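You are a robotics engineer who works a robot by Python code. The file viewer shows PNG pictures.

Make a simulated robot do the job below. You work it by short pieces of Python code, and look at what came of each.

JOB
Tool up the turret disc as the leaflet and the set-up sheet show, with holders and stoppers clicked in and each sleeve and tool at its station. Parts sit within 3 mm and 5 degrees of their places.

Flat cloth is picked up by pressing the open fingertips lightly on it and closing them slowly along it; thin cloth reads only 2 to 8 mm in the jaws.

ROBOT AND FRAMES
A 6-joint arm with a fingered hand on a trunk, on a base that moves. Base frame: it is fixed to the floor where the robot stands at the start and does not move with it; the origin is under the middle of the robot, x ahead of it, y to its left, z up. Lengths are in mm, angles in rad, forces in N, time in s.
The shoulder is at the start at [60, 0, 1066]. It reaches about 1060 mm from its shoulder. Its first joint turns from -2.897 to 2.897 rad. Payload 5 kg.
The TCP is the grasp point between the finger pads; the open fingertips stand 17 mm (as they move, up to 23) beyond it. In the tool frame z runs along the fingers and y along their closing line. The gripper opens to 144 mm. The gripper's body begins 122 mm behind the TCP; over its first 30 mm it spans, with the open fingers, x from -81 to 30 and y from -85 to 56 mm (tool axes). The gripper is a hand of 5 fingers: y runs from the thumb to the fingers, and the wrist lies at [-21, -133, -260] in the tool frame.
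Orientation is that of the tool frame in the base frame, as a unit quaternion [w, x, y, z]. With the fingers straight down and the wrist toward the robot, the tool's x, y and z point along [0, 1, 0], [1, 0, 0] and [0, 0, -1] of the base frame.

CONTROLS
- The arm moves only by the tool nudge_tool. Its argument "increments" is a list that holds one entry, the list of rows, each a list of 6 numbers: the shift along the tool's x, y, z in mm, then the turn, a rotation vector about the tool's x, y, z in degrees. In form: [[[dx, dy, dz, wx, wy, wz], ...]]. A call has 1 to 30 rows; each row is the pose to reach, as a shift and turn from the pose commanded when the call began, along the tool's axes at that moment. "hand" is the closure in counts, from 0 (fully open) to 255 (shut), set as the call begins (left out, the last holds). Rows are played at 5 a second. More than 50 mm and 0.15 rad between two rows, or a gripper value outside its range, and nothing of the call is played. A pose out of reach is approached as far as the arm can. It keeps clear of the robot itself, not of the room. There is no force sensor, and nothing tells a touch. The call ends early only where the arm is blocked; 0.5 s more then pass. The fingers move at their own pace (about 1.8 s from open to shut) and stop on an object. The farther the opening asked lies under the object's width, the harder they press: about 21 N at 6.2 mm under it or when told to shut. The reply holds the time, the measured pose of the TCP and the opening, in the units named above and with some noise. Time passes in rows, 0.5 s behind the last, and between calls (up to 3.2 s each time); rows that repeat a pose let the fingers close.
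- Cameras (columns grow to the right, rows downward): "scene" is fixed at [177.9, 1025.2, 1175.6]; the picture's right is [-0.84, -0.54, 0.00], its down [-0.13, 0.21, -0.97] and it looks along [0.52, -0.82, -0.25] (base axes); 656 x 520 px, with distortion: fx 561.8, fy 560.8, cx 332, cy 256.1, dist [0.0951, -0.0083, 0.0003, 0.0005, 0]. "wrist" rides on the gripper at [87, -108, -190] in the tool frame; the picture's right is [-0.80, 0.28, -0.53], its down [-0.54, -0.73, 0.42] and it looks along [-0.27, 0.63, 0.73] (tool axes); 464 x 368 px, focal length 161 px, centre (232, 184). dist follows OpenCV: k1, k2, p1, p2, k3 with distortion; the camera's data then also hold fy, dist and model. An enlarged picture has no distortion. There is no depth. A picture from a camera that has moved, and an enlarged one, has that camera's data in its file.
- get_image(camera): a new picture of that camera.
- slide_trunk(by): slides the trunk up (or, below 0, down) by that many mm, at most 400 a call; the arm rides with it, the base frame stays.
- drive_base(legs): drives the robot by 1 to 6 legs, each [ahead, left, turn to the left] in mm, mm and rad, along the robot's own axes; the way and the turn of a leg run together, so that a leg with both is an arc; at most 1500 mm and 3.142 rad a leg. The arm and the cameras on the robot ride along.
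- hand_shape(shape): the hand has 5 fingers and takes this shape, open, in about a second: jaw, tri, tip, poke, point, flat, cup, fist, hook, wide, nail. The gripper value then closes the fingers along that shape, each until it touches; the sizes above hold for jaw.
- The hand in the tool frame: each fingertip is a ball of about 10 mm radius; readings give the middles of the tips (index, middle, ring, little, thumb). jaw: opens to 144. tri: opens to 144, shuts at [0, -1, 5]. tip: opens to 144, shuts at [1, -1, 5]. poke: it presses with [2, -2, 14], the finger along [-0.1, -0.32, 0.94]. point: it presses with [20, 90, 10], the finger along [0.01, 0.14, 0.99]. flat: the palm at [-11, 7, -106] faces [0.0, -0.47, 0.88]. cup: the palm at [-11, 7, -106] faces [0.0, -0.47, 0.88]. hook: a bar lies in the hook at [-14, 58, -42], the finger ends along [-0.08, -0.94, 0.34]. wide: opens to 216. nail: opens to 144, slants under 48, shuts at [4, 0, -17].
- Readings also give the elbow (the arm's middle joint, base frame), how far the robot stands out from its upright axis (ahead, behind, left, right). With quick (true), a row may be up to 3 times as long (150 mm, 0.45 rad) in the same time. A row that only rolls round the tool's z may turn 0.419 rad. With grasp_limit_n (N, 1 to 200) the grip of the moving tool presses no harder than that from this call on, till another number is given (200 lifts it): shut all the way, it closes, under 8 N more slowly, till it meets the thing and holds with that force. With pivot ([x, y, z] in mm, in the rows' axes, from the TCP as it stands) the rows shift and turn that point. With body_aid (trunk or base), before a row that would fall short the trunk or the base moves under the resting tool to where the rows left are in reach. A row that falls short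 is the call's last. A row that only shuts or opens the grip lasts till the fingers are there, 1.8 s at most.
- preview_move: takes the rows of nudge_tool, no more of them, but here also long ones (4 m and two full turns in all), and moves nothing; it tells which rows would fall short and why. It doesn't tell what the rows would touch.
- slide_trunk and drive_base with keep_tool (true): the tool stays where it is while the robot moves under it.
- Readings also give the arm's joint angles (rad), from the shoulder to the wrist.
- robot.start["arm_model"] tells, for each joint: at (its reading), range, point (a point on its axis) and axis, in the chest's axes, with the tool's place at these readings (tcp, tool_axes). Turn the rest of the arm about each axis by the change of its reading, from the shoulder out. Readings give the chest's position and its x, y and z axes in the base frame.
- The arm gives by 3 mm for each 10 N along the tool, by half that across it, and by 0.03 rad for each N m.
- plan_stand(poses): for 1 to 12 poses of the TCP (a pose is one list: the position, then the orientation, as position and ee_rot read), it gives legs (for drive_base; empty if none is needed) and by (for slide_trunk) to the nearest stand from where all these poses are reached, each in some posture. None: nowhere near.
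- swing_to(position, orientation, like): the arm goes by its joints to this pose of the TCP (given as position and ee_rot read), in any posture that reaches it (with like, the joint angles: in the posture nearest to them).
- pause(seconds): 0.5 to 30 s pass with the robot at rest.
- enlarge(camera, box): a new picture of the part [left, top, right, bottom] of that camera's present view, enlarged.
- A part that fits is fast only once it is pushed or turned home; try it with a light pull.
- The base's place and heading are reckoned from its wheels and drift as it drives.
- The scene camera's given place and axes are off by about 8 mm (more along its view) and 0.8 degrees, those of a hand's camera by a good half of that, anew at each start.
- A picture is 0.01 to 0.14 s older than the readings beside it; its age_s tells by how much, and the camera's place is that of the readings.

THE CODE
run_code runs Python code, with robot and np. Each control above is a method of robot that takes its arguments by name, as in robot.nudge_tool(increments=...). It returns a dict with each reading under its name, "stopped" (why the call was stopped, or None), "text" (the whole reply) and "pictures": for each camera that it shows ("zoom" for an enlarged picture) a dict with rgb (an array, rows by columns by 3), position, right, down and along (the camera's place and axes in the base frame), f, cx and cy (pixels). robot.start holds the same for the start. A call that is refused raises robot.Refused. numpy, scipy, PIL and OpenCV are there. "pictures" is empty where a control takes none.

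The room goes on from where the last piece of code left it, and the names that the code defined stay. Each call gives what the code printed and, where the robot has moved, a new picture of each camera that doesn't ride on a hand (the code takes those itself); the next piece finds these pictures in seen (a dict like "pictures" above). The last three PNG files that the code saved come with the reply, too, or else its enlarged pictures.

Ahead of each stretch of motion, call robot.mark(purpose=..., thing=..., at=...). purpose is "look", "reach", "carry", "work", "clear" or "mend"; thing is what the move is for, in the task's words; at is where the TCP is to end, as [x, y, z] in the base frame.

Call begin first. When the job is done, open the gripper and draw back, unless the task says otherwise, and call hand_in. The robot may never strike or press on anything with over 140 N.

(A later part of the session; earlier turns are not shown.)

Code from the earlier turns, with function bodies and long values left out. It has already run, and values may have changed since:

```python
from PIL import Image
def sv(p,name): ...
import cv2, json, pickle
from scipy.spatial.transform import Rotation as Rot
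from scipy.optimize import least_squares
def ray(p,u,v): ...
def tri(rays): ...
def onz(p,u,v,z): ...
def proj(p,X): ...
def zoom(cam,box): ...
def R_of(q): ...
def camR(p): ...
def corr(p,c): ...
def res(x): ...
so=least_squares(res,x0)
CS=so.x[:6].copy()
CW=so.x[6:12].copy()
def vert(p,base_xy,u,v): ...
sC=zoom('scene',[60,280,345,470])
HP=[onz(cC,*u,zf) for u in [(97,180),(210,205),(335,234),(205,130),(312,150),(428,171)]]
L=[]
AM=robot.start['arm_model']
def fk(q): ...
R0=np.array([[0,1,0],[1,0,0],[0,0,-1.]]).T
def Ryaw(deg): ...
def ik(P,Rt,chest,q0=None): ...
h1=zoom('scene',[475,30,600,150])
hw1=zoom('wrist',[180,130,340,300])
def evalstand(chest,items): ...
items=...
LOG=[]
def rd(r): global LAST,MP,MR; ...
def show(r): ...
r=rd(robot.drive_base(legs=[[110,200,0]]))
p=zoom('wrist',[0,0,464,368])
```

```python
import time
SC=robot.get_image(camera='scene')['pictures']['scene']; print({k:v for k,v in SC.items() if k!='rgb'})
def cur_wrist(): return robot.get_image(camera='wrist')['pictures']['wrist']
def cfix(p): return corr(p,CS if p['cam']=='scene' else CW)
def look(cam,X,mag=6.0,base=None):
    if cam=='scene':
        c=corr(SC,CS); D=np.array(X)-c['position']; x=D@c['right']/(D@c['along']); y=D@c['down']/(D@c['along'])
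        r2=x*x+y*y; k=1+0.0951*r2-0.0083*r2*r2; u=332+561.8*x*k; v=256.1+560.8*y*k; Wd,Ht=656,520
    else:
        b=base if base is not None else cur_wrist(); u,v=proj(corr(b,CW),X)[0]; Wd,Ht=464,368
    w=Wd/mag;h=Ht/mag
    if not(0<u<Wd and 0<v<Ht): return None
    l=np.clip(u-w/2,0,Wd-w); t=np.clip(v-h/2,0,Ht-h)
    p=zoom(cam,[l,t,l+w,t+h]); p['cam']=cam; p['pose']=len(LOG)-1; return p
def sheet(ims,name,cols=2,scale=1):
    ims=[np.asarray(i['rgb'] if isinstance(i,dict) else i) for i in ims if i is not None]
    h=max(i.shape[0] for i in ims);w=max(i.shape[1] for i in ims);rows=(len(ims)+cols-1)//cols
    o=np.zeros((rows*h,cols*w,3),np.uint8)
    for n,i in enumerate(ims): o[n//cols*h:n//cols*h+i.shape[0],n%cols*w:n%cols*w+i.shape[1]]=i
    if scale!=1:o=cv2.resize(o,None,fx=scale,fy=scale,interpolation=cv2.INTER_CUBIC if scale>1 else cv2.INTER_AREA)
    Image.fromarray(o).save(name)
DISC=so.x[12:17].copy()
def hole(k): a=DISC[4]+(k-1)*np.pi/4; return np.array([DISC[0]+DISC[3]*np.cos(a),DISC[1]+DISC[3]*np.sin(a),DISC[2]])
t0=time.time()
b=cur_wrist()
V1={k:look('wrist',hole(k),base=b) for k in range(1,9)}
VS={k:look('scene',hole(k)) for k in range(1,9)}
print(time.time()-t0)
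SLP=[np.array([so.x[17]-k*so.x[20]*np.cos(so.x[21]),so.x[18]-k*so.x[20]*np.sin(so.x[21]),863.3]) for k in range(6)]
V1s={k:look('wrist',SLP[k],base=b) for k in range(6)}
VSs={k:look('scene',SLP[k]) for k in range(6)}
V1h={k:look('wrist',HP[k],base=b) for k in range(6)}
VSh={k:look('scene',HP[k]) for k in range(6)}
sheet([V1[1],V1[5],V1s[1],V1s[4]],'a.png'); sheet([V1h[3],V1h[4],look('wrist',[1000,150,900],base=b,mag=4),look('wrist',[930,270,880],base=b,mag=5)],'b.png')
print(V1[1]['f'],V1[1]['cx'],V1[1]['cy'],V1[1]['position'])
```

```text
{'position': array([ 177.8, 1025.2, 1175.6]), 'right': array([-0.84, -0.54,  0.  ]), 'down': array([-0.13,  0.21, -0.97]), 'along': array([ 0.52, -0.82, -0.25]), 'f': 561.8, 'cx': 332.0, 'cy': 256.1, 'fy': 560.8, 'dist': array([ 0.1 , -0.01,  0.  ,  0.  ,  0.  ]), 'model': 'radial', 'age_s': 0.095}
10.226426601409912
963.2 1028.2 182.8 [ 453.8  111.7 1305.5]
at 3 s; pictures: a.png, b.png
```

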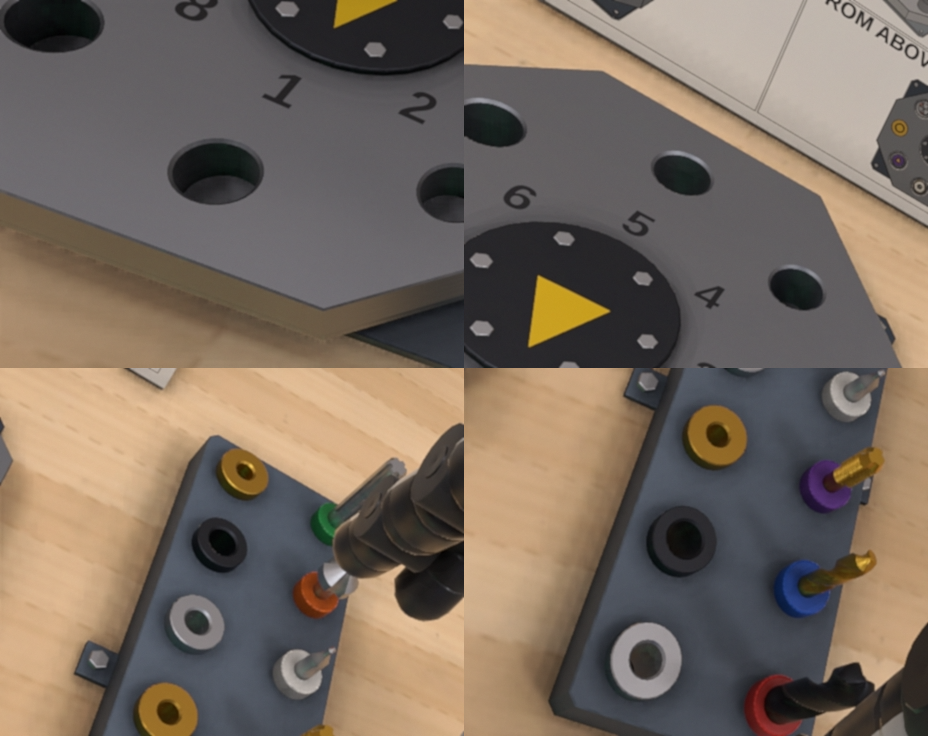

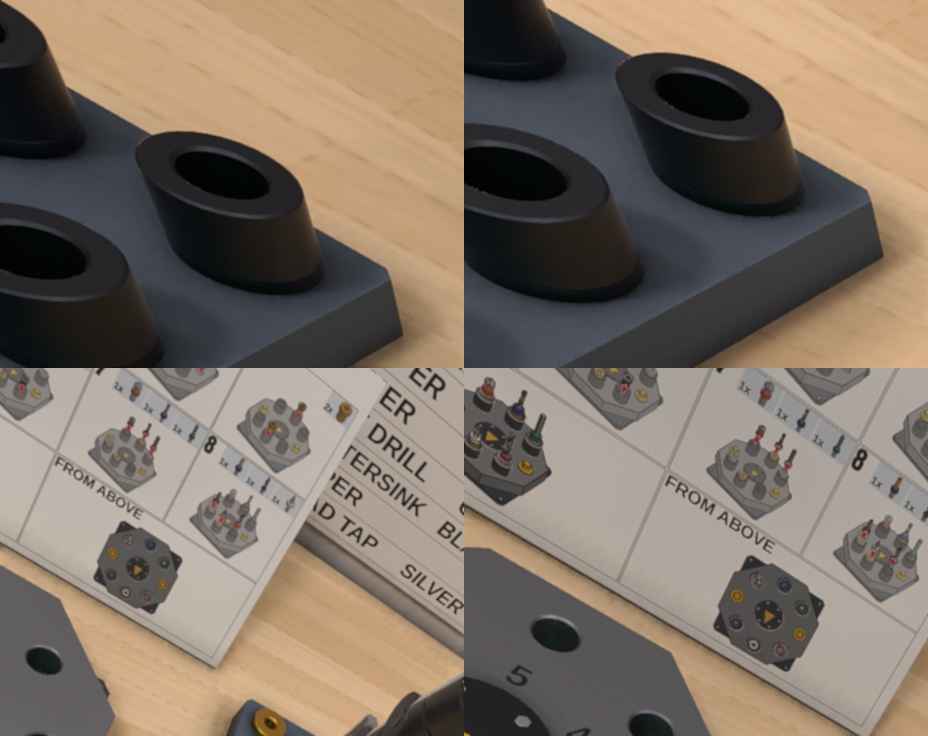

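```python
src=r'''
import numpy as np, cv2
from scipy.ndimage import map_coordinates, gaussian_filter1d
from scipy.spatial.transform import Rotation as Rot
PAR={};PRI={}
def setp(n,v,s): PAR[n]=np.atleast_1d(np.array(v,float)).copy(); PRI[n]=(PAR[n].copy(),np.ones(len(PAR[n]))*np.array(s,float))
def rv(v): return cv2.Rodrigues(np.asarray(v,float))[0]
def camR_(p):
    if '_R' not in p:
        M=np.stack([p['right'],p['down'],p['along']],1); U,_,Vt=np.linalg.svd(M); p['_R']=U@Vt
    return p['_R']
def camdeps(p): return ['CS'] if p['cam']=='scene' else ['CW','pose%d'%p['pose']]
def camof(p,P=None):
    P=PAR if P is None else P
    Rc=camR_(p); c=P['CS' if p['cam']=='scene' else 'CW']
    C=np.array(p['position'])+Rc@c[:3]; R2=Rc@rv(np.radians(c[3:6]))
    if p['cam']=='wrist':
        n='pose%d'%p['pose']
        if n not in PAR: setp(n,np.zeros(6),POSESIG)
        d=P.get(n,PAR[n]); C=C+d[:3]; R2=rv(np.radians(d[3:]))@R2
    return C,R2
POSESIG=[.6,.6,.6,.08,.08,.08]
def prj(p,X,P=None):
    C,Rc=camof(p,P); Y=(np.atleast_2d(X)-C)@Rc
    return np.stack([p['cx']+p['f']*Y[:,0]/Y[:,2],p['cy']+p['f']*Y[:,1]/Y[:,2]],-1)-PIXOFF
PIXOFF=0.5
def pray(p,u,v):
    C,Rc=camof(p); d=Rc@np.array([(u+PIXOFF-p['cx'])/p['f'],(v+PIXOFF-p['cy'])/p['f'],1]); return C,d/np.linalg.norm(d)
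def pz(p,u,v,z):
    o,d=pray(p,u,v); return o+d*(z-o[2])/d[2]
def frame(a):
    a=a/np.linalg.norm(a); e1=np.array([1.,0,0])-a*a[0]; e1/=np.linalg.norm(e1); return e1,np.cross(a,e1),a
# a solid: dict(deps, fn(P)->(O,axis,profile), circ=[vertex..], sil=[(i,j)..])
def pts(sol,S,P=None):
    O,a,pr=sol['fn'](PAR if P is None else P); e1,e2,a=frame(a); pr=np.asarray(pr,float)
    rh=pr[S[:,0].astype(int)]*(1-S[:,2:3])+pr[S[:,1].astype(int)]*S[:,2:3]
    return O+rh[:,1:2]*a+rh[:,0:1]*(np.cos(S[:,3:4])*e1+np.sin(S[:,3:4])*e2)
def inside(sol,X,eps=2):
    O,a,pr=sol['fn'](PAR); a=a/np.linalg.norm(a); pr=np.asarray(pr,float)
    D=X-O; h=D@a; r=np.sqrt(np.maximum((D*D).sum(-1)-h*h,0))
    k=12.; h0=pr[:,1].min()-1; Wd=int((pr[:,0].max()+2)*k); Ht=int((pr[:,1].max()-h0+2)*k)
    m=np.zeros((Ht,Wd),np.uint8); q=np.stack([np.where(pr[:,0]<=0,-5,pr[:,0])*k,(pr[:,1]-h0)*k],1)
    cv2.fillPoly(m,[np.round(q*16).astype(np.int32)],1,shift=4)
    m=cv2.erode(m,np.ones((2*eps+1,2*eps+1),np.uint8),borderType=cv2.BORDER_REPLICATE)
    ri=np.round(r*k).astype(int); hi=np.round((h-h0)*k).astype(int); ok=(ri<Wd)&(hi>=0)&(hi<Ht)
    o=np.zeros(r.shape,bool); o[ok]=m[hi[ok],ri[ok]]>0; return o
def capvis(X,C,caps):
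    vis=np.ones(len(X),bool)
    if not caps: return vis
    D=X-C; L=np.linalg.norm(D,axis=1); D=D/L[:,None]
    for A,B,r in caps:
        for t in np.linspace(0,1,max(2,int(np.linalg.norm(B-A)/4))):
            c=A+(B-A)*t-C; s=D@c; d=np.sqrt(np.maximum(c@c-s*s,0)); vis&=~((d<r)&(s<L+3))
    return vis
def samples(p,sol,occ=(),caps=(),n=96):
    C,Rc=camof(p); O,a,pr=sol['fn'](PAR); e1,e2,a=frame(a); pr=np.asarray(pr,float); S=[];Tn=[]
    for i in sol['circ']:
        th=np.arange(n)*2*np.pi/n
        S.append(np.stack([th*0+i,th*0+i,th*0,th],1)); Tn.append(-np.sin(th)[:,None]*e1+np.cos(th)[:,None]*e2)
    for i,j in sol['sil']:
        dr,dh=pr[j]-pr[i]; Ls=np.hypot(dr,dh); nr,nh=dh/Ls,-dr/Ls; c=C-O; cr=np.hypot(c@e1,c@e2); ph=np.arctan2(c@e2,c@e1)
        if abs(nr)<1e-6: continue
        cs=(nr*pr[i,0]+nh*(pr[i,1]-c@a))/(nr*cr)
        if abs(cs)>=1: continue
        m=max(2,int(Ls/0.8)); t=(np.arange(m)+.5)/m
        for sg in(-1,1):
            th=ph+sg*np.arccos(cs); S.append(np.stack([t*0+i,t*0+j,t,t*0+th],1))
            Tn.append(np.tile((dr*(np.cos(th)*e1+np.sin(th)*e2)+dh*a)/Ls,(m,1)))
    S=np.concatenate(S);Tn=np.concatenate(Tn); X=pts(sol,S)
    D=C-X; D/=np.linalg.norm(D,axis=1)[:,None]
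    ts=np.r_[np.arange(0.3,12,0.3),np.arange(12,170,1.5)]; XX=X[:,None]+D[:,None]*ts[None,:,None]
    vis=~inside(sol,XX).any(1)
    for o in occ:
        if o is not sol: vis&=~inside(o,XX).any(1)
    vis&=capvis(X,C,caps)
    U=prj(p,X); U2=prj(p,X+Tn*0.1); tn=U2-U; tn/=np.linalg.norm(tn,axis=1)[:,None]+1e-12; N=np.stack([tn[:,1],-tn[:,0]],1)
    H,Wd=p['rgb'].shape[:2]; vis&=(U[:,0]>6)&(U[:,0]<Wd-7)&(U[:,1]>6)&(U[:,1]<H-7)
    return S[vis],U[vis],N[vis]
def edges(p,U,N,rng,thr=2.0):
    if '_im' not in p: p['_im']=(np.sqrt(np.asarray(p['rgb'],np.float32)+6)*16).astype(np.float32)
    s=np.arange(-rng-3,rng+3.01,0.25); Tt=np.stack([-N[:,1],N[:,0]],1); prof=0
    for t in(-1.5,0,1.5):
        Q=U[:,None]+N[:,None]*s[None,:,None]+Tt[:,None]*t
        prof=prof+cv2.remap(p['_im'],Q[...,0].astype(np.float32),Q[...,1].astype(np.float32),cv2.INTER_CUBIC,borderMode=cv2.BORDER_REPLICATE)/3
    g=gaussian_filter1d(prof,2.6,axis=1,order=1)*4; g=np.sqrt((g*g).mean(-1))
    pk=np.zeros(g.shape,bool); pk[:,1:-1]=(g[:,1:-1]>g[:,:-2])&(g[:,1:-1]>=g[:,2:]); pk&=(np.abs(s)<=rng)[None]
    sc=np.where(pk,g*np.exp(-.5*(s/(rng*.7))**2),0); i=sc.argmax(1); ar=np.arange(len(U)); i=np.clip(i,1,len(s)-2)
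    ok=pk[ar,i]&(g[ar,i]>thr); a,b,c=g[ar,i-1],g[ar,i],g[ar,i+1]; off=s[i]+.25*.5*(a-c)/np.minimum(a-2*b+c,-1e-9)*ok
    return off,ok,b
def mkblock(p,sol,rng,occ=(),caps=(),thr=2.0):
    S,U,N=samples(p,sol,occ,caps)
    if len(S)<4: return None
    off,ok,g=edges(p,U,N,rng,thr)
    if ok.sum()<4: return None
    S,U,N,off,g=S[ok],U[ok],N[ok],off[ok],g[ok]; E=U+N*off[:,None]; w=np.minimum(1,g/8)**.5
    def f(P): return ((prj(p,pts(sol,S,P),P)-E)*N).sum(1)*w/1.5
    return dict(f=f,deps=camdeps(p)+sol['deps'],p=p,E=E,S=S,sol=sol,w=w,rob=max(0.6,rng/4)/1.5)
def solve(blocks,free,iters=4):
    free=[n for n in dict.fromkeys(free)]; idx={};k=0
    for n in free: idx[n]=np.arange(k,k+len(PAR[n]));k+=len(PAR[n])
    Js=[]
    for b in blocks:
        r0=b['f'](PAR); cols=[];J=[]
        for n in dict.fromkeys(b['deps']):
            if n not in idx: continue
            for j in range(len(PAR[n])):
                P=dict(PAR); P[n]=PAR[n].copy(); P[n][j]+=1e-3; J.append((b['f'](P)-r0)/1e-3); cols.append(idx[n][j])
        Js.append((r0,np.array(J).T.reshape(len(r0),-1),np.array(cols,int),b.get('rob')))
    x0=np.concatenate([PAR[n] for n in free]); mu=np.concatenate([PRI[n][0] for n in free]); sg=np.concatenate([PRI[n][1] for n in free]); dx=np.zeros(k)
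    for it in range(iters):
        A=np.diag(1/sg**2); g=(x0-mu)/sg**2
        for r0,J,c,rob in Js:
            if len(c)==0: continue
            r=r0+J@dx[c]; w=np.ones(len(r)) if rob is None else 1/(1+(r/rob)**2)
            A[np.ix_(c,c)]+=J.T@(J*w[:,None]); g[c]+=J.T@(w*r0)
        dx=-np.linalg.solve(A,g)
    for n in free: PAR[n]=PAR[n]+dx[idx[n]]
    sd=np.sqrt(np.diag(np.linalg.inv(A))); return {n:sd[idx[n]] for n in free}
def fit(items,free,rngs=(8,5,3,2),extra=(),thr=2.0):
    for rng in rngs:
        B=[mkblock(it[0],it[1],rng,*it[2:],thr=thr) for it in items if it[0] is not None]; B=[b for b in B if b]
        fr=[]
        for n in free:
            if n=='poses': fr+=[d for b in B+list(extra) for d in b['deps'] if d.startswith('pose')]
            else: fr.append(n)
        sd=solve(B+list(extra),fr)
    return B,sd
def bres(b): return b['f'](PAR)*1.5/b['w']
def overlay(p,sols,occ=(),caps=(),crop=None,sc=2,gamma=.65):
    im=(255*(np.asarray(p['rgb'])/255.)**gamma).astype(np.uint8); Us=[]
    for s in sols: Us.append(samples(p,s,occ,caps,n=64)[1])
    U=np.concatenate(Us); im=cv2.resize(im,None,fx=sc,fy=sc,interpolation=cv2.INTER_CUBIC); U=(U+.5)*sc-.5
    for u in U: cv2.circle(im,(int(round(u[0])),int(round(u[1]))),1,(255,0,0),-1) if sc>=3 else im.__setitem__((slice(int(u[1]),int(u[1])+2),slice(int(u[0]),int(u[0])+2)),(255,0,0))
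    if crop and len(U):
        c=((U.min(0)+U.max(0))/2).astype(int); w,h=crop; l=int(np.clip(c[0]-w//2,0,max(0,im.shape[1]-w))); t=int(np.clip(c[1]-h//2,0,max(0,im.shape[0]-h))); im=im[t:t+h,l:l+w]
    return im
'''
open('fitlib.py','w').write(src); exec(src)
UP=np.array([0,0,1.])
setp('CS',np.zeros(6),[8,8,12,.8,.8,.8]); PAR['CS']=CS.copy()
setp('CW',np.zeros(6),[4.5,4.5,6,.45,.45,.45]); PAR['CW']=CW.copy()
setp('disc',np.r_[DISC[:4],np.degrees(DISC[4])],[50,50,50,20,10]); setp('holedim',[12.8,1.2,1.2],[1,1,1])
def holeP(k,P=None):
    d=(PAR if P is None else P)['disc']; a=np.radians(d[4])+(k-1)*np.pi/4; return np.array([d[0]+d[3]*np.cos(a),d[1]+d[3]*np.sin(a),d[2]])
def mkhole(k):
    def fn(P):
        r,c,ch=P['holedim']; return holeP(k,P),UP,[(r,-30),(r,-ch),(r+c,0),(30,0),(30,-30)]
    return dict(deps=['disc','holedim'],fn=fn,circ=[1,2],sil=[])
HOLE={k:mkhole(k) for k in range(1,9)}
sheet([overlay(V1[k],[HOLE[k]],crop=(300,240)) for k in range(1,9)]+[overlay(VS[k],[HOLE[k]],crop=(300,240)) for k in range(1,9)],'a.png',cols=4)
```

```text
at 3 s; pictures: a.png
```

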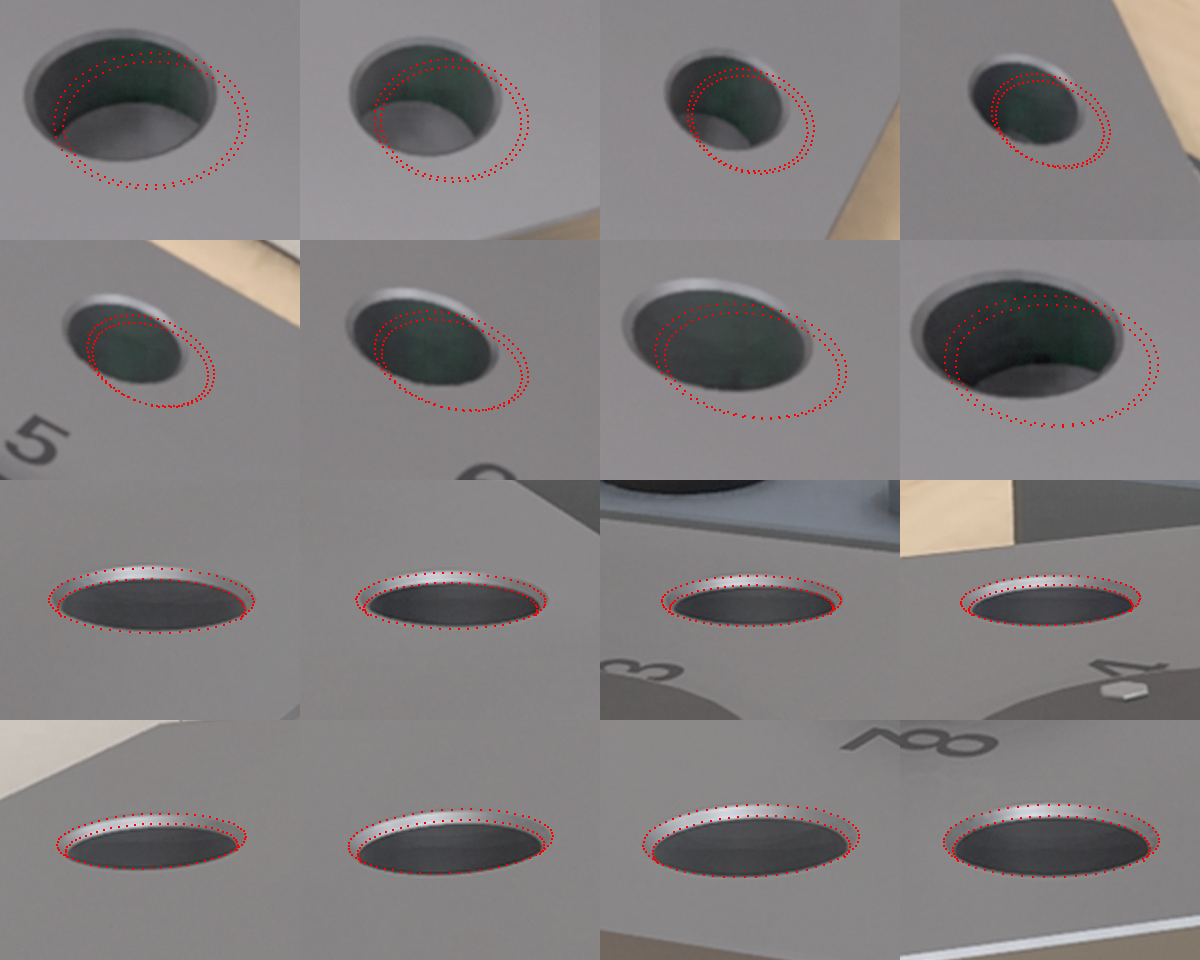

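```python
src2=r'''
from scipy.spatial.transform import Slerp
def plan(wps,acc=450.,start=None):
    # wps: (P,R or None,vmax,blend)
    P0,Rs=(CP,CRm) if start is None else start
    Ps=[np.array(P0,float)];Rl=[Rs];vs=[];bl=[0]
    for w in wps:
        Ps.append(np.array(w[0],float)); Rl.append(Rl[-1] if w[1] is None else w[1]); vs.append(w[2]); bl.append(w[3] if len(w)>3 else 0)
    n=len(Ps); rots=Rot.from_matrix(np.array(Rl)); 
    Ls=[max(np.linalg.norm(Ps[i+1]-Ps[i]),330*(rots[i+1]*rots[i].inv()).magnitude(),1e-3) for i in range(n-1)]
    cum=np.r_[0,np.cumsum(Ls)]; s=np.linspace(0,cum[-1],max(50,int(cum[-1]*4)))
    lin=lambda x: np.stack([np.interp(x,cum,np.array(Ps)[:,k]) for k in range(3)],-1)
    X=lin(s)
    for i in range(1,n-1):
        b=min(bl[i],Ls[i-1]*(1 if i==1 else .5),Ls[i]*(1 if i==n-2 else .5))
        if b>0:
            m=(s>cum[i]-b)&(s<cum[i]+b); t=((s[m]-cum[i]+b)/(2*b))[:,None]; X[m]=(1-t)**2*lin(cum[i]-b)+2*t*(1-t)*Ps[i]+t*t*lin(cum[i]+b)
    v=np.array(vs,float)[np.clip(np.searchsorted(cum,s,side='right')-1,0,n-2)]; v[0]=v[-1]=0; ds=s[1]-s[0]
    for i in range(1,len(s)): v[i]=min(v[i],np.sqrt(v[i-1]**2+2*acc*ds))
    for i in range(len(s)-2,-1,-1): v[i]=min(v[i],np.sqrt(v[i+1]**2+2*acc*ds))
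    t=np.r_[0,np.cumsum(2*ds/(v[1:]+v[:-1]))]; N=int(np.ceil(t[-1]/0.2)); tt=np.arange(1,N+1)/N*t[-1]
    ss=np.clip(np.interp(tt,t,s),0,cum[-1]); PP=np.stack([np.interp(ss,s,X[:,k]) for k in range(3)],1); RR=Slerp(cum,rots)(ss).as_matrix()
    return PP,RR
def rows_of(PP,RR): return [[float(x) for x in np.r_[CRm.T@(p-CP),np.degrees(Rot.from_matrix(CRm.T@r).as_rotvec())]] for p,r in zip(PP,RR)]
def move(wps,hand=None,hold=0,quiet=False,**kw):
    global CP,CRm
    PP,RR=plan(wps) if wps else (CP[None],CRm[None])
    if hold: PP=np.concatenate([PP,np.tile(PP[-1],(hold,1))]); RR=np.concatenate([RR,np.tile(RR[-1],(hold,1,1))])
    for i in range(0,len(PP),30):
        a=dict(kw)
        if hand is not None: a['hand']=int(hand)
        r=rd(robot.nudge_tool(increments=[rows_of(PP[i:i+30],RR[i:i+30])],**a))
        if r['stopped']:
            print('STOPPED',r['text']); CP=MP.copy(); CRm=MR.copy(); raise RuntimeError('stopped')
        CP=PP[i:i+30][-1].copy(); CRm=RR[i:i+30][-1].copy()
    LOG[-1]['CP']=CP.copy(); LOG[-1]['CR']=CRm.copy()
    if not quiet: print('t %.1f rows %d cmd'%(r['clock'],len(PP)),CP,'meas-cmd',MP-CP,'rot',np.degrees(Rot.from_matrix(MR@CRm.T).as_rotvec()),'w',r['gripper_width'],'chest z',r['chest position'][2])
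    return r
def cnt(w): return int(np.clip(round(255*(1-w/144.)),0,255))
'''
open('movelib.py','w').write(src2); exec(src2)
robot.mark(purpose='reach',thing='holder',at=[563,22,1000])
r=rd(robot.slide_trunk(by=-116)); show(r)
b=cur_wrist(); print(b['position'])
V2={k:look('wrist',hole(k),base=b) for k in range(1,9)}
V2s={k:look('wrist',SLP[k],base=b) for k in range(6)}
sv(b,'a.png')
CP=np.array([563.,22.6,1000.3]); CRm=Ryaw(0.04)
print(MP-CP)
```

```text
t 4.7 stop None pos [563.0, 23.5, 1000.5] rot [0.0, 0.707, 0.707, 0.001] w 141.9 tips [12.9, 80.5, 5.4] [-12.2, 81.8, 7.0] [0.4, -83.0, 2.8] q [0.672, -0.34, 0.0, 2.093, 0.202, 1.073, -1.169] chest [113.6, 206.2, 950.2]
[ 454.8  111.3 1189.5]
[0.  0.9 0.2]
at 5 s; pictures: scene, a.png
```

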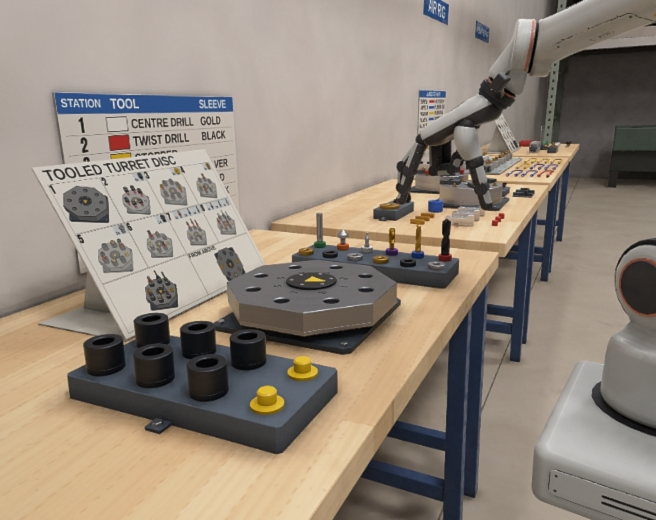

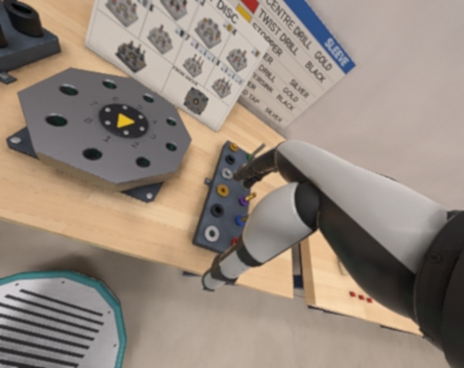

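```python
PRI['CS']=(np.zeros(6),np.array([10,8,13,.8,.8,.8]))
# shift world by the drift seen
PAR['disc'][:2]+=np.array([1.5,6.0]); PAR['CS'][:3]+=camR_(VS[1]).T@np.array([1.5,6.0,0])
sheet([overlay(V1[k],[HOLE[k]],crop=(300,240)) for k in range(1,9)]+[overlay(V2[k],[HOLE[k]],crop=(300,240)) for k in range(1,9) if V2[k]],'a.png',cols=4)
items=[(V[k],HOLE[k]) for V in (V1,V2,VS) for k in range(1,9)]
t0=time.time()
B,sd=fit(items,['CS','CW','disc','poses'],rngs=(12,8,5))
B,sd=fit(items,['CS','CW','disc','holedim','poses'],rngs=(3,2,2))
print(time.time()-t0)
for n in sd: print(n,PAR[n],sd[n])
print(np.array([np.median(np.abs(bres(b))) for b in B]))
sheet([overlay(V2[k],[HOLE[k]],crop=(300,240)) for k in range(1,9) if V2[k]]+[overlay(VS[k],[HOLE[k]],crop=(300,240)) for k in range(1,9)],'b.png',cols=4)
```

```text
1.9914891719818115
CS [ 2.49  4.09 -9.99 -0.77 -0.35  0.56] [6.34 4.53 7.32 0.01 0.33 0.09]
CW [ 1.67 -0.78  0.31  0.11  0.51  0.06] [4.16 4.16 5.21 0.19 0.15 0.25]
disc [704.65 269.64 877.   102.16 187.39] [4.97 4.66 5.   0.69 0.34]
holedim [12.63  1.33  1.47] [0.09 0.02 0.03]
pose0 [ 0.94  0.03 -0.2  -0.04 -0.    0.01] [0.45 0.46 0.57 0.06 0.06 0.06]
pose1 [-0.92 -0.05  0.22  0.03 -0.01 -0.01] [0.45 0.46 0.56 0.06 0.06 0.06]
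[0.1  0.11 0.27 0.34 0.33 0.35 0.22 0.12 0.17 0.13 0.22 0.32 0.23 0.24 0.2  0.22 0.17 0.15 0.16 0.14 0.15 0.2  0.17 0.22]
at 5 s; pictures: a.png, b.png
```

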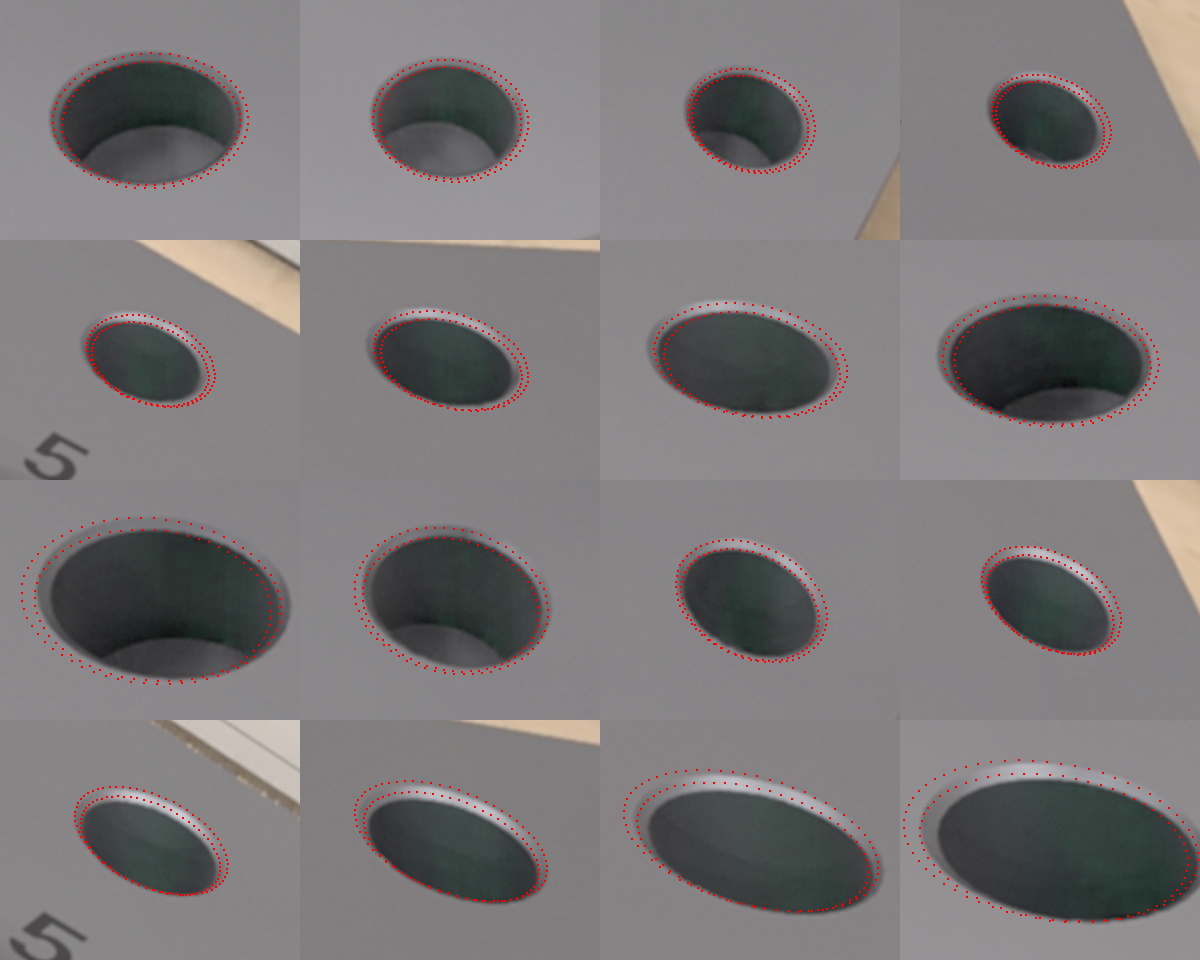

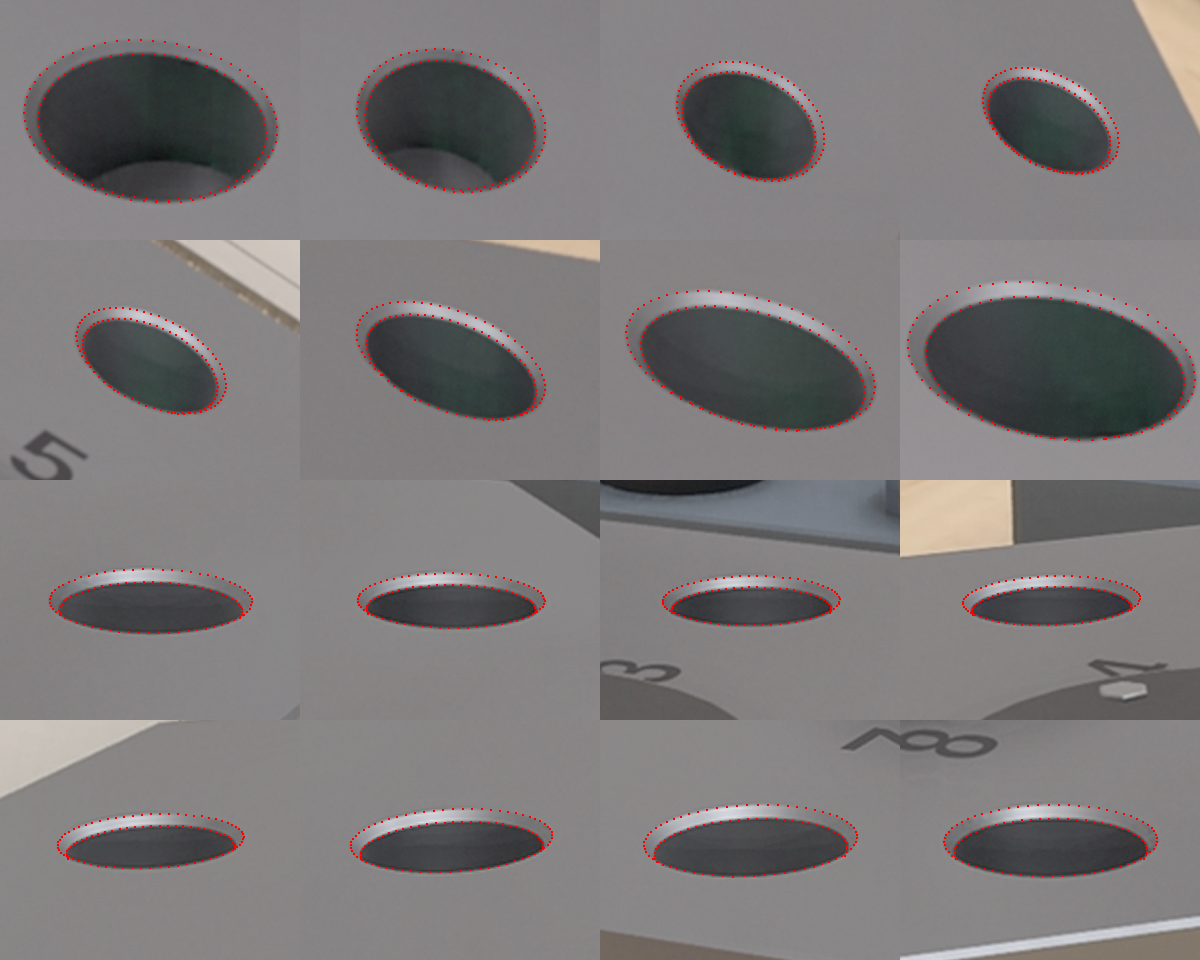

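```python
def sync():
    global CS,CW
    CS=PAR['CS'].copy(); CW=PAR['CW'].copy()
sync()
def tipsW(r=None):
    r=LAST if r is None else r
    return np.array(r['fingertips'])@R_of(r['ee_rot']).T+np.array(r['position'])
def drawballs(p,tw,sc=2,rad=10,crop=None):
    im=(255*(np.asarray(p['rgb'])/255.)**.6).astype(np.uint8); im=cv2.resize(im,None,fx=sc,fy=sc,interpolation=cv2.INTER_CUBIC); C,Rc=camof(p)
    for t in tw:
        d=t-C; d/=np.linalg.norm(d); e1=np.cross(d,UP); e1/=np.linalg.norm(e1); e2=np.cross(d,e1); th=np.arange(40)*np.pi/20
        U=(prj(p,t+rad*(np.cos(th)[:,None]*e1+np.sin(th)[:,None]*e2))+.5)*sc-.5
        for u in U: cv2.circle(im,(int(round(u[0])),int(round(u[1]))),1,(255,0,0),-1)
    if crop:
        c=((prj(p,tw[0])[0]+.5)*sc).astype(int); w,h=crop; l=max(0,c[0]-w//2);t=max(0,c[1]-h//2); im=im[t:t+h,l:l+w]
    return im
tw=tipsW()
T2={'si':look('scene',tw[0]),'st':look('scene',tw[4]),'wi':look('wrist',tw[0]),'wt':look('wrist',tw[4])}
sheet([drawballs(T2['si'],tw[[0,1]],crop=(500,400)),drawballs(T2['st'],tw[[4]],crop=(500,400)),drawballs(T2['wi'],tw[[0,1]],crop=(500,400)),drawballs(T2['wt'],tw[[4]],crop=(500,400))],'a.png')
```

```text
at 5 s; pictures: a.png
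```

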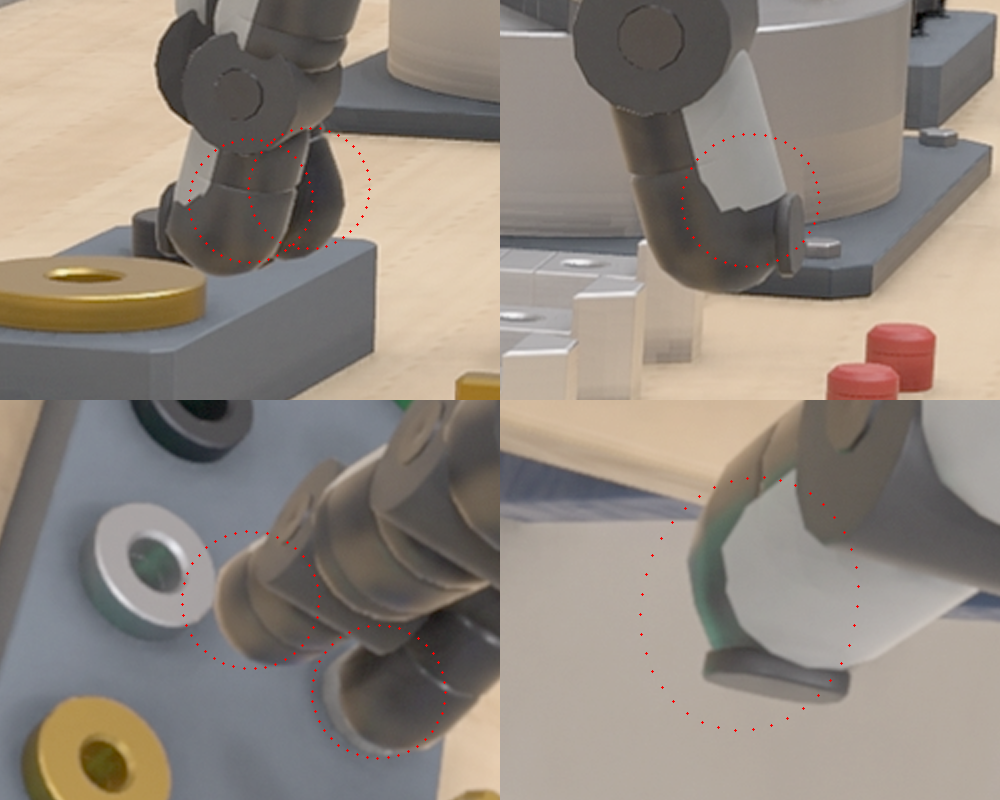

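```python
def uncrop(p,t0,uv,sc=2,crop=(500,400)):
    c=((prj(p,t0)[0]+.5)*sc).astype(int); l=max(0,c[0]-crop[0]//2);t=max(0,c[1]-crop[1]//2); return (np.array(uv)+[l,t]+.5)/sc-.5
def ptblock(p,X,uv,sigmm):
    C,Rc=camof(p); s=sigmm*p['f']/((X-C)@Rc[:,2])
    def f(P):
        d=P['pose%d'%p['pose']][:3] if p['cam']=='wrist' else 0
        return (prj(p,X+d,P)[0]-uv)/s
    return dict(f=f,deps=camdeps(p),rob=None)
EXTRA=[ptblock(T2['si'],tw[0],uncrop(T2['si'],tw[0],(235,217)),1.0),ptblock(T2['st'],tw[4],uncrop(T2['st'],tw[4],(222,228)),1.0),
 ptblock(T2['wi'],tw[0],uncrop(T2['wi'],tw[0],(279,201)),1.2),ptblock(T2['wi'],tw[1],uncrop(T2['wi'],tw[0],(385,292)),1.5),ptblock(T2['wt'],tw[4],uncrop(T2['wt'],tw[4],(290,185)),1.5)]
B,sd=fit(items,['CS','CW','disc','holedim','poses'],rngs=(3,3,2,2),extra=EXTRA)
for n in sd: print(n,PAR[n],sd[n])
print([e['f'](PAR) for e in EXTRA]); sync()
# holders
setp('hdim',[23,37,1.2,12.7,1.4],[2,3,1,1,1])  # R,H,outer chamfer,bore r,bore chamfer
setp('hshank',[12.4,26,1.5],[1,5,1]); setp('trayz',[PAR['disc'][2]-29],[10])
def hprof(P):
    R,H,c,r,cb=P['hdim']; rs,Ls,cs=P['hshank']
    return [(0,-Ls),(rs-cs,-Ls),(rs,-Ls+cs),(rs,0),(R,0),(R,H-c),(R-c,H),(r+cb,H),(r,H-cb),(r,3),(0,3)]
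def mkholder(i):
    n='h%d'%i
    return dict(deps=[n,'trayz','hdim'],fn=lambda P:(np.r_[P[n],P['trayz']],UP,hprof(P)),circ=[4,5,6,7,8],sil=[(4,5)])
ztop=PAR['trayz'][0]+37
sC['cam']='scene'
for i,u in enumerate([(97,180),(210,205),(335,234),(205,130),(312,150),(428,171)]): setp('h%d'%i,pz(sC,*u,ztop)[:2],10)
HOLD={i:mkholder(i) for i in range(6)}
sheet([overlay(VSh[k],[HOLD[k]],list(HOLD.values()),crop=(330,330),sc=1) for k in range(6)]+[overlay(V1h[k],[HOLD[k]],list(HOLD.values()),crop=(330,330),sc=1) for k in range(6) if V1h[k]],'a.png',cols=3)
```

```text
CS [  5.59   1.2  -12.52  -0.77  -0.36   0.56] [5.38 0.88 4.87 0.01 0.27 0.07]
CW [-1.29 -0.84 -5.83  0.12  0.51  0.06] [0.9  0.98 1.49 0.16 0.13 0.21]
disc [698.83 273.   881.75 101.7  187.41] [1.56 1.49 1.01 0.47 0.28]
holedim [12.57  1.32  1.46] [0.06 0.02 0.03]
pose0 [ 0.95  0.03 -0.31 -0.04 -0.    0.01] [0.43 0.45 0.52 0.06 0.06 0.06]
pose1 [-0.92 -0.06  0.58  0.04 -0.01 -0.01] [0.42 0.45 0.47 0.06 0.06 0.06]
[array([-0.67,  0.41]), array([ 0.69, -1.13]), array([-1.27,  0.66]), array([0.87, 0.41]), array([-0.1 , -0.81])]
at 5 s; pictures: a.png
```

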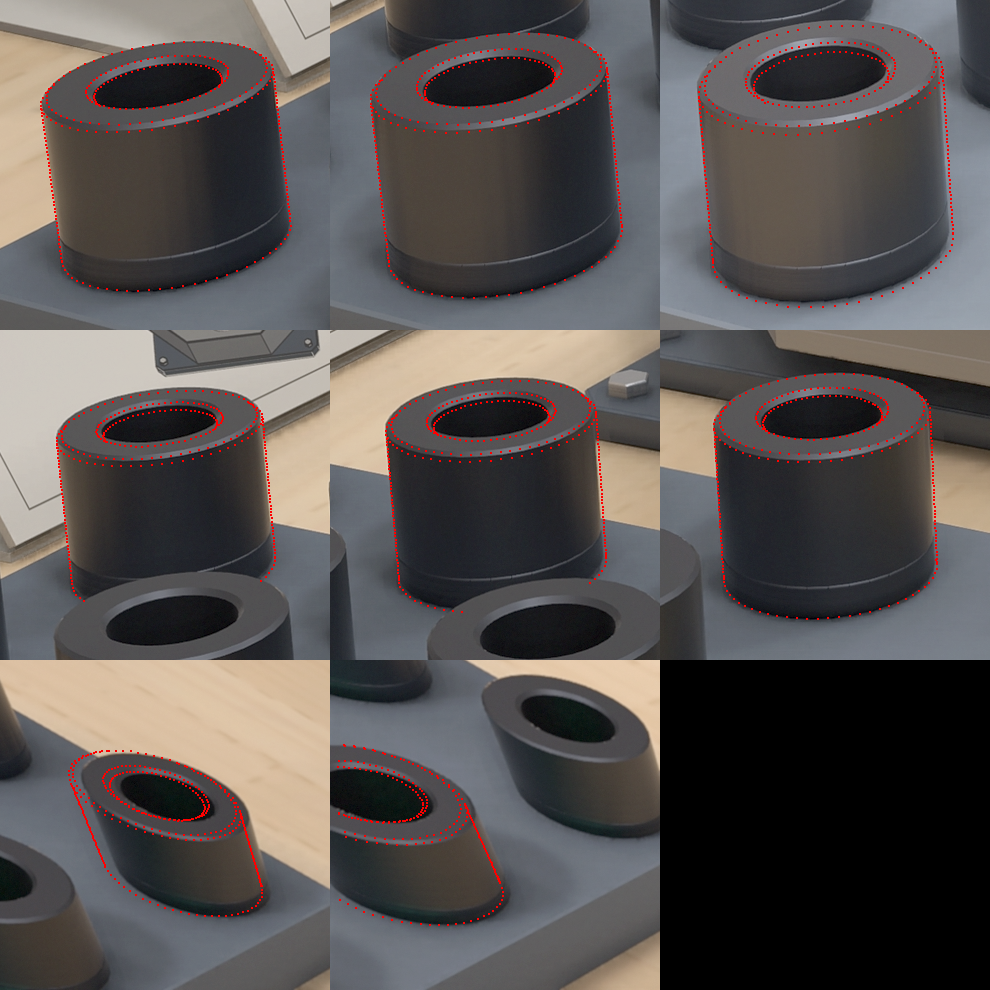

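```python
def hprof(P):
    R,H,c,r,cb=P['hdim']; rs,Ls,cs=P['hshank']
    return [(0,-Ls),(rs-cs,-Ls),(rs,-Ls+cs),(rs,0),(R-1.1,0),(R,1.1),(R,H-c),(R-c,H),(r+cb,H),(r,H-cb),(r,3),(0,3)]
def mkholder(i):
    n='h%d'%i
    return dict(deps=[n,'trayz','hdim'],fn=lambda P:(np.r_[P[n],P['trayz']],UP,hprof(P)),circ=[6,7,8,9],sil=[(5,6)])
HOLD={i:mkholder(i) for i in range(6)}; HL=list(HOLD.values())
hn=['h%d'%i for i in range(6)]
ih=[(V[k],HOLD[k],HL) for V in (VSh,V1h) for k in range(6) if V[k]]
B,sd=fit(ih,hn+['trayz'],rngs=(12,8,5))
B,sd=fit(items+ih,['CS','CW','disc','holedim','poses','hdim','trayz']+hn,rngs=(4,3,2,2),extra=EXTRA); sync()
for n in sd: print(n,PAR[n],sd[n])
print(np.array([np.median(np.abs(bres(b))) for b in B]))
tgt=np.r_[PAR['h3'],935]
mid=CP+(tgt-CP)*0.52; mid[2]=975
robot.mark(purpose='reach',thing='holder',at=[float(x) for x in np.r_[PAR['h3'],881]])
r=move([(mid,Ryaw(14),220)],hand=cnt(66)); show(r)
b=cur_wrist(); sv(b,'a.png')
V3={k:look('wrist',hole(k),base=b) for k in range(1,9)}
V3h={k:look('wrist',np.r_[PAR['h%d'%k],880],base=b) for k in range(6)}
tw=tipsW(); tw3=tw.copy()
T3={'si':look('scene',tw[0]),'st':look('scene',tw[4]),'wi':look('wrist',tw[0]),'wt':look('wrist',tw[4])}
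sheet([drawballs(T3['si'],tw[[0,1]],crop=(500,400)),drawballs(T3['st'],tw[[4]],crop=(500,400)),drawballs(T3['wi'],tw[[0,1]],crop=(500,400)),drawballs(T3['wt'],tw[[4]],crop=(500,400))],'b.png')
```

```text
CS [  6.15   1.29 -13.2   -0.77  -0.39   0.55] [4.46 0.82 4.1  0.01 0.23 0.06]
CW [-1.24 -0.68 -6.01  0.15  0.48  0.04] [0.89 0.88 1.34 0.14 0.11 0.18]
disc [698.68 273.33 881.74 101.75 187.45] [1.3  1.28 0.96 0.4  0.23]
holedim [12.58  1.33  1.46] [0.05 0.02 0.03]
pose0 [ 0.87 -0.08 -0.36 -0.03 -0.01  0.01] [0.43 0.44 0.5  0.06 0.06 0.06]
pose1 [-0.88  0.05  0.61  0.02 -0.   -0.02] [0.42 0.44 0.46 0.06 0.06 0.06]
hdim [22.83 36.99  0.94 12.81  1.23] [0.09 2.87 0.02 0.05 0.02]
trayz [852.69] [3.]
h0 [772.91 627.13] [2.61 2.41]
h1 [693.91 616.72] [2.47 2.31]
h2 [614.8  606.38] [2.37 2.26]
h3 [783.94 543.95] [2.33 2.14]
h4 [704.72 533.69] [2.17 2.03]
h5 [625.73 523.29] [2.06 1.97]
[0.09 0.12 0.28 0.33 0.33 0.35 0.21 0.11 0.17 0.14 0.23 0.32 0.23 0.25 0.19 0.21 0.17 0.15 0.15 0.14 0.15 0.19 0.16 0.21 0.14 0.14 0.14 0.14 0.16 0.14 0.48
 0.51]
t 8.0 rows 10 cmd [677.89 293.7  975.  ] meas-cmd [ 1.11  0.6  -1.5 ] rot [-0.09  0.07 -0.03] w 66.3 chest z 950.2
t 8.0 stop None pos [679.0, 294.3, 973.5] rot [0.0, 0.616, 0.788, -0.001] w 66.3 tips [11.8, 43.0, 6.2] [-13.9, 43.1, 5.2] [0.6, -45.8, 4.0] q [-0.089, -0.175, 0.0, 2.011, -0.051, 0.778, -0.449] chest [113.9, 206.6, 950.2]
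at 8 s; pictures: scene, a.png, b.png
```

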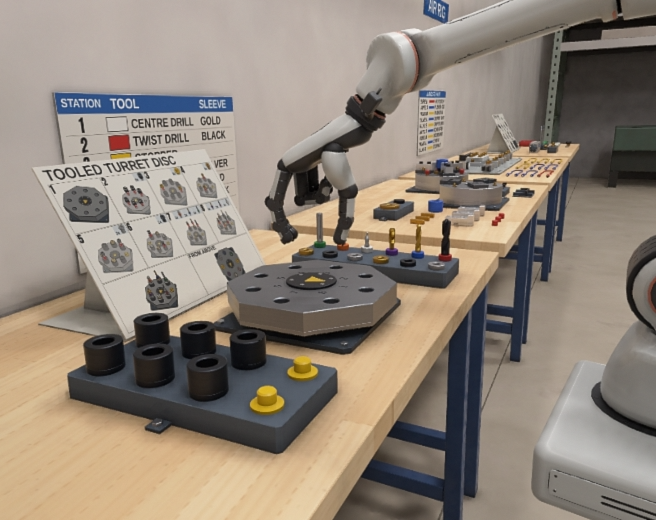

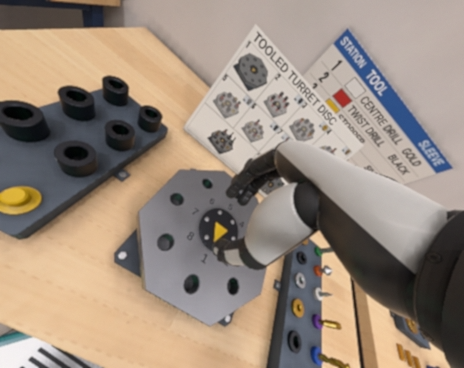

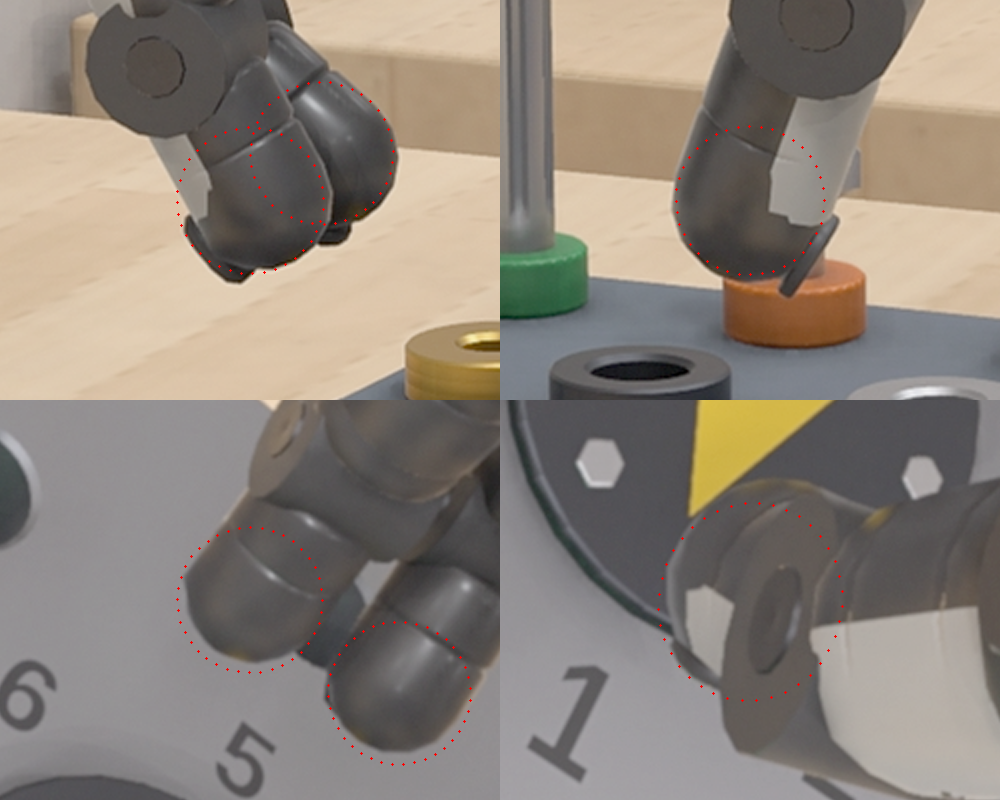

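```python
EXTRA+=[ptblock(T3['si'],tw3[0],uncrop(T3['si'],tw3[0],(260,198)),1.0),ptblock(T3['st'],tw3[4],uncrop(T3['st'],tw3[4],(249,205)),1.0),
 ptblock(T3['wi'],tw3[0],uncrop(T3['wi'],tw3[0],(254,192)),.8),ptblock(T3['wi'],tw3[1],uncrop(T3['wi'],tw3[0],(397,281)),.8),ptblock(T3['wt'],tw3[4],uncrop(T3['wt'],tw3[4],(253,177)),1.0)]
i3=[(V3[k],HOLE[k]) for k in (1,2,6,7,8)]
B,sd=fit(i3,['poses'],rngs=(14,8,5))
print(PAR['pose2'])
ih3=[(V3h[k],HOLD[k],HL) for k in range(6) if V3h[k]]
ALL=items+ih+i3
G=['CS','CW','disc','holedim','poses','hdim','trayz']+hn
B,sd=fit(ALL,G,rngs=(6,4,3),extra=EXTRA)
sheet([overlay(V3h[k],[HOLD[k]],HL,crop=(400,360),sc=1) for k in range(6) if V3h[k]]+[overlay(V3[k],[HOLE[k]],crop=(400,360)) for k in (1,6,7)],'a.png',cols=3)
ALL+=ih3
B,sd=fit(ALL,G,rngs=(6,4,3,2,2),extra=EXTRA); sync()
for n in sd: print(n,PAR[n],sd[n])
print(np.array([np.median(np.abs(bres(b))) for b in B])); print(np.array([e['f'](PAR) for e in EXTRA]).T)
```

```text
[-2.29 -0.15 -0.09  0.02  0.07 -0.01]
CS [  0.27   1.13 -14.43  -0.77  -0.08   0.64] [2.03 0.51 1.96 0.01 0.11 0.03]
CW [-2.05 -0.53 -7.    0.    0.64  0.28] [0.45 0.45 0.85 0.08 0.07 0.1 ]
disc [699.66 273.03 881.6  101.94 187.12] [0.64 0.67 0.6  0.19 0.12]
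holedim [12.61  1.32  1.49] [0.03 0.02 0.03]
pose0 [ 1.24 -0.06 -0.13 -0.03 -0.01  0.  ] [0.4  0.42 0.42 0.05 0.05 0.05]
pose1 [-0.4   0.07  0.72  0.03  0.01 -0.02] [0.39 0.42 0.36 0.05 0.05 0.05]
pose2 [-0.59  0.05 -0.33 -0.01 -0.02  0.  ] [0.48 0.5  0.36 0.05 0.05 0.05]
hdim [22.87 36.99  0.95 12.82  1.24] [0.04 2.87 0.02 0.03 0.01]
trayz [852.6] [2.93]
h0 [776.17 626.99] [1.16 1.1 ]
h1 [696.87 617.07] [1.11 1.03]
h2 [617.56 607.15] [1.09 0.98]
h3 [786.65 543.65] [1.03 1.  ]
h4 [707.28 533.78] [0.98 0.92]
h5 [628.   523.88] [0.95 0.87]
[0.1  0.12 0.29 0.34 0.35 0.32 0.2  0.13 0.14 0.13 0.25 0.31 0.23 0.24 0.18 0.19 0.19 0.18 0.18 0.16 0.16 0.22 0.17 0.21 0.14 0.17 0.16 0.14 0.15 0.15 0.46
 0.5  0.1  0.11 0.19 0.1  0.12 0.51 0.35 0.34 0.43 0.31 0.23]
[[-1.22 -0.03 -1.26  0.84  0.51 -0.56  0.93 -0.65  0.33  0.33]
 [ 0.48 -1.23 -0.13 -0.32 -1.77  0.54 -0.55  0.23  0.73  1.43]]
at 8 s; pictures: a.png
```

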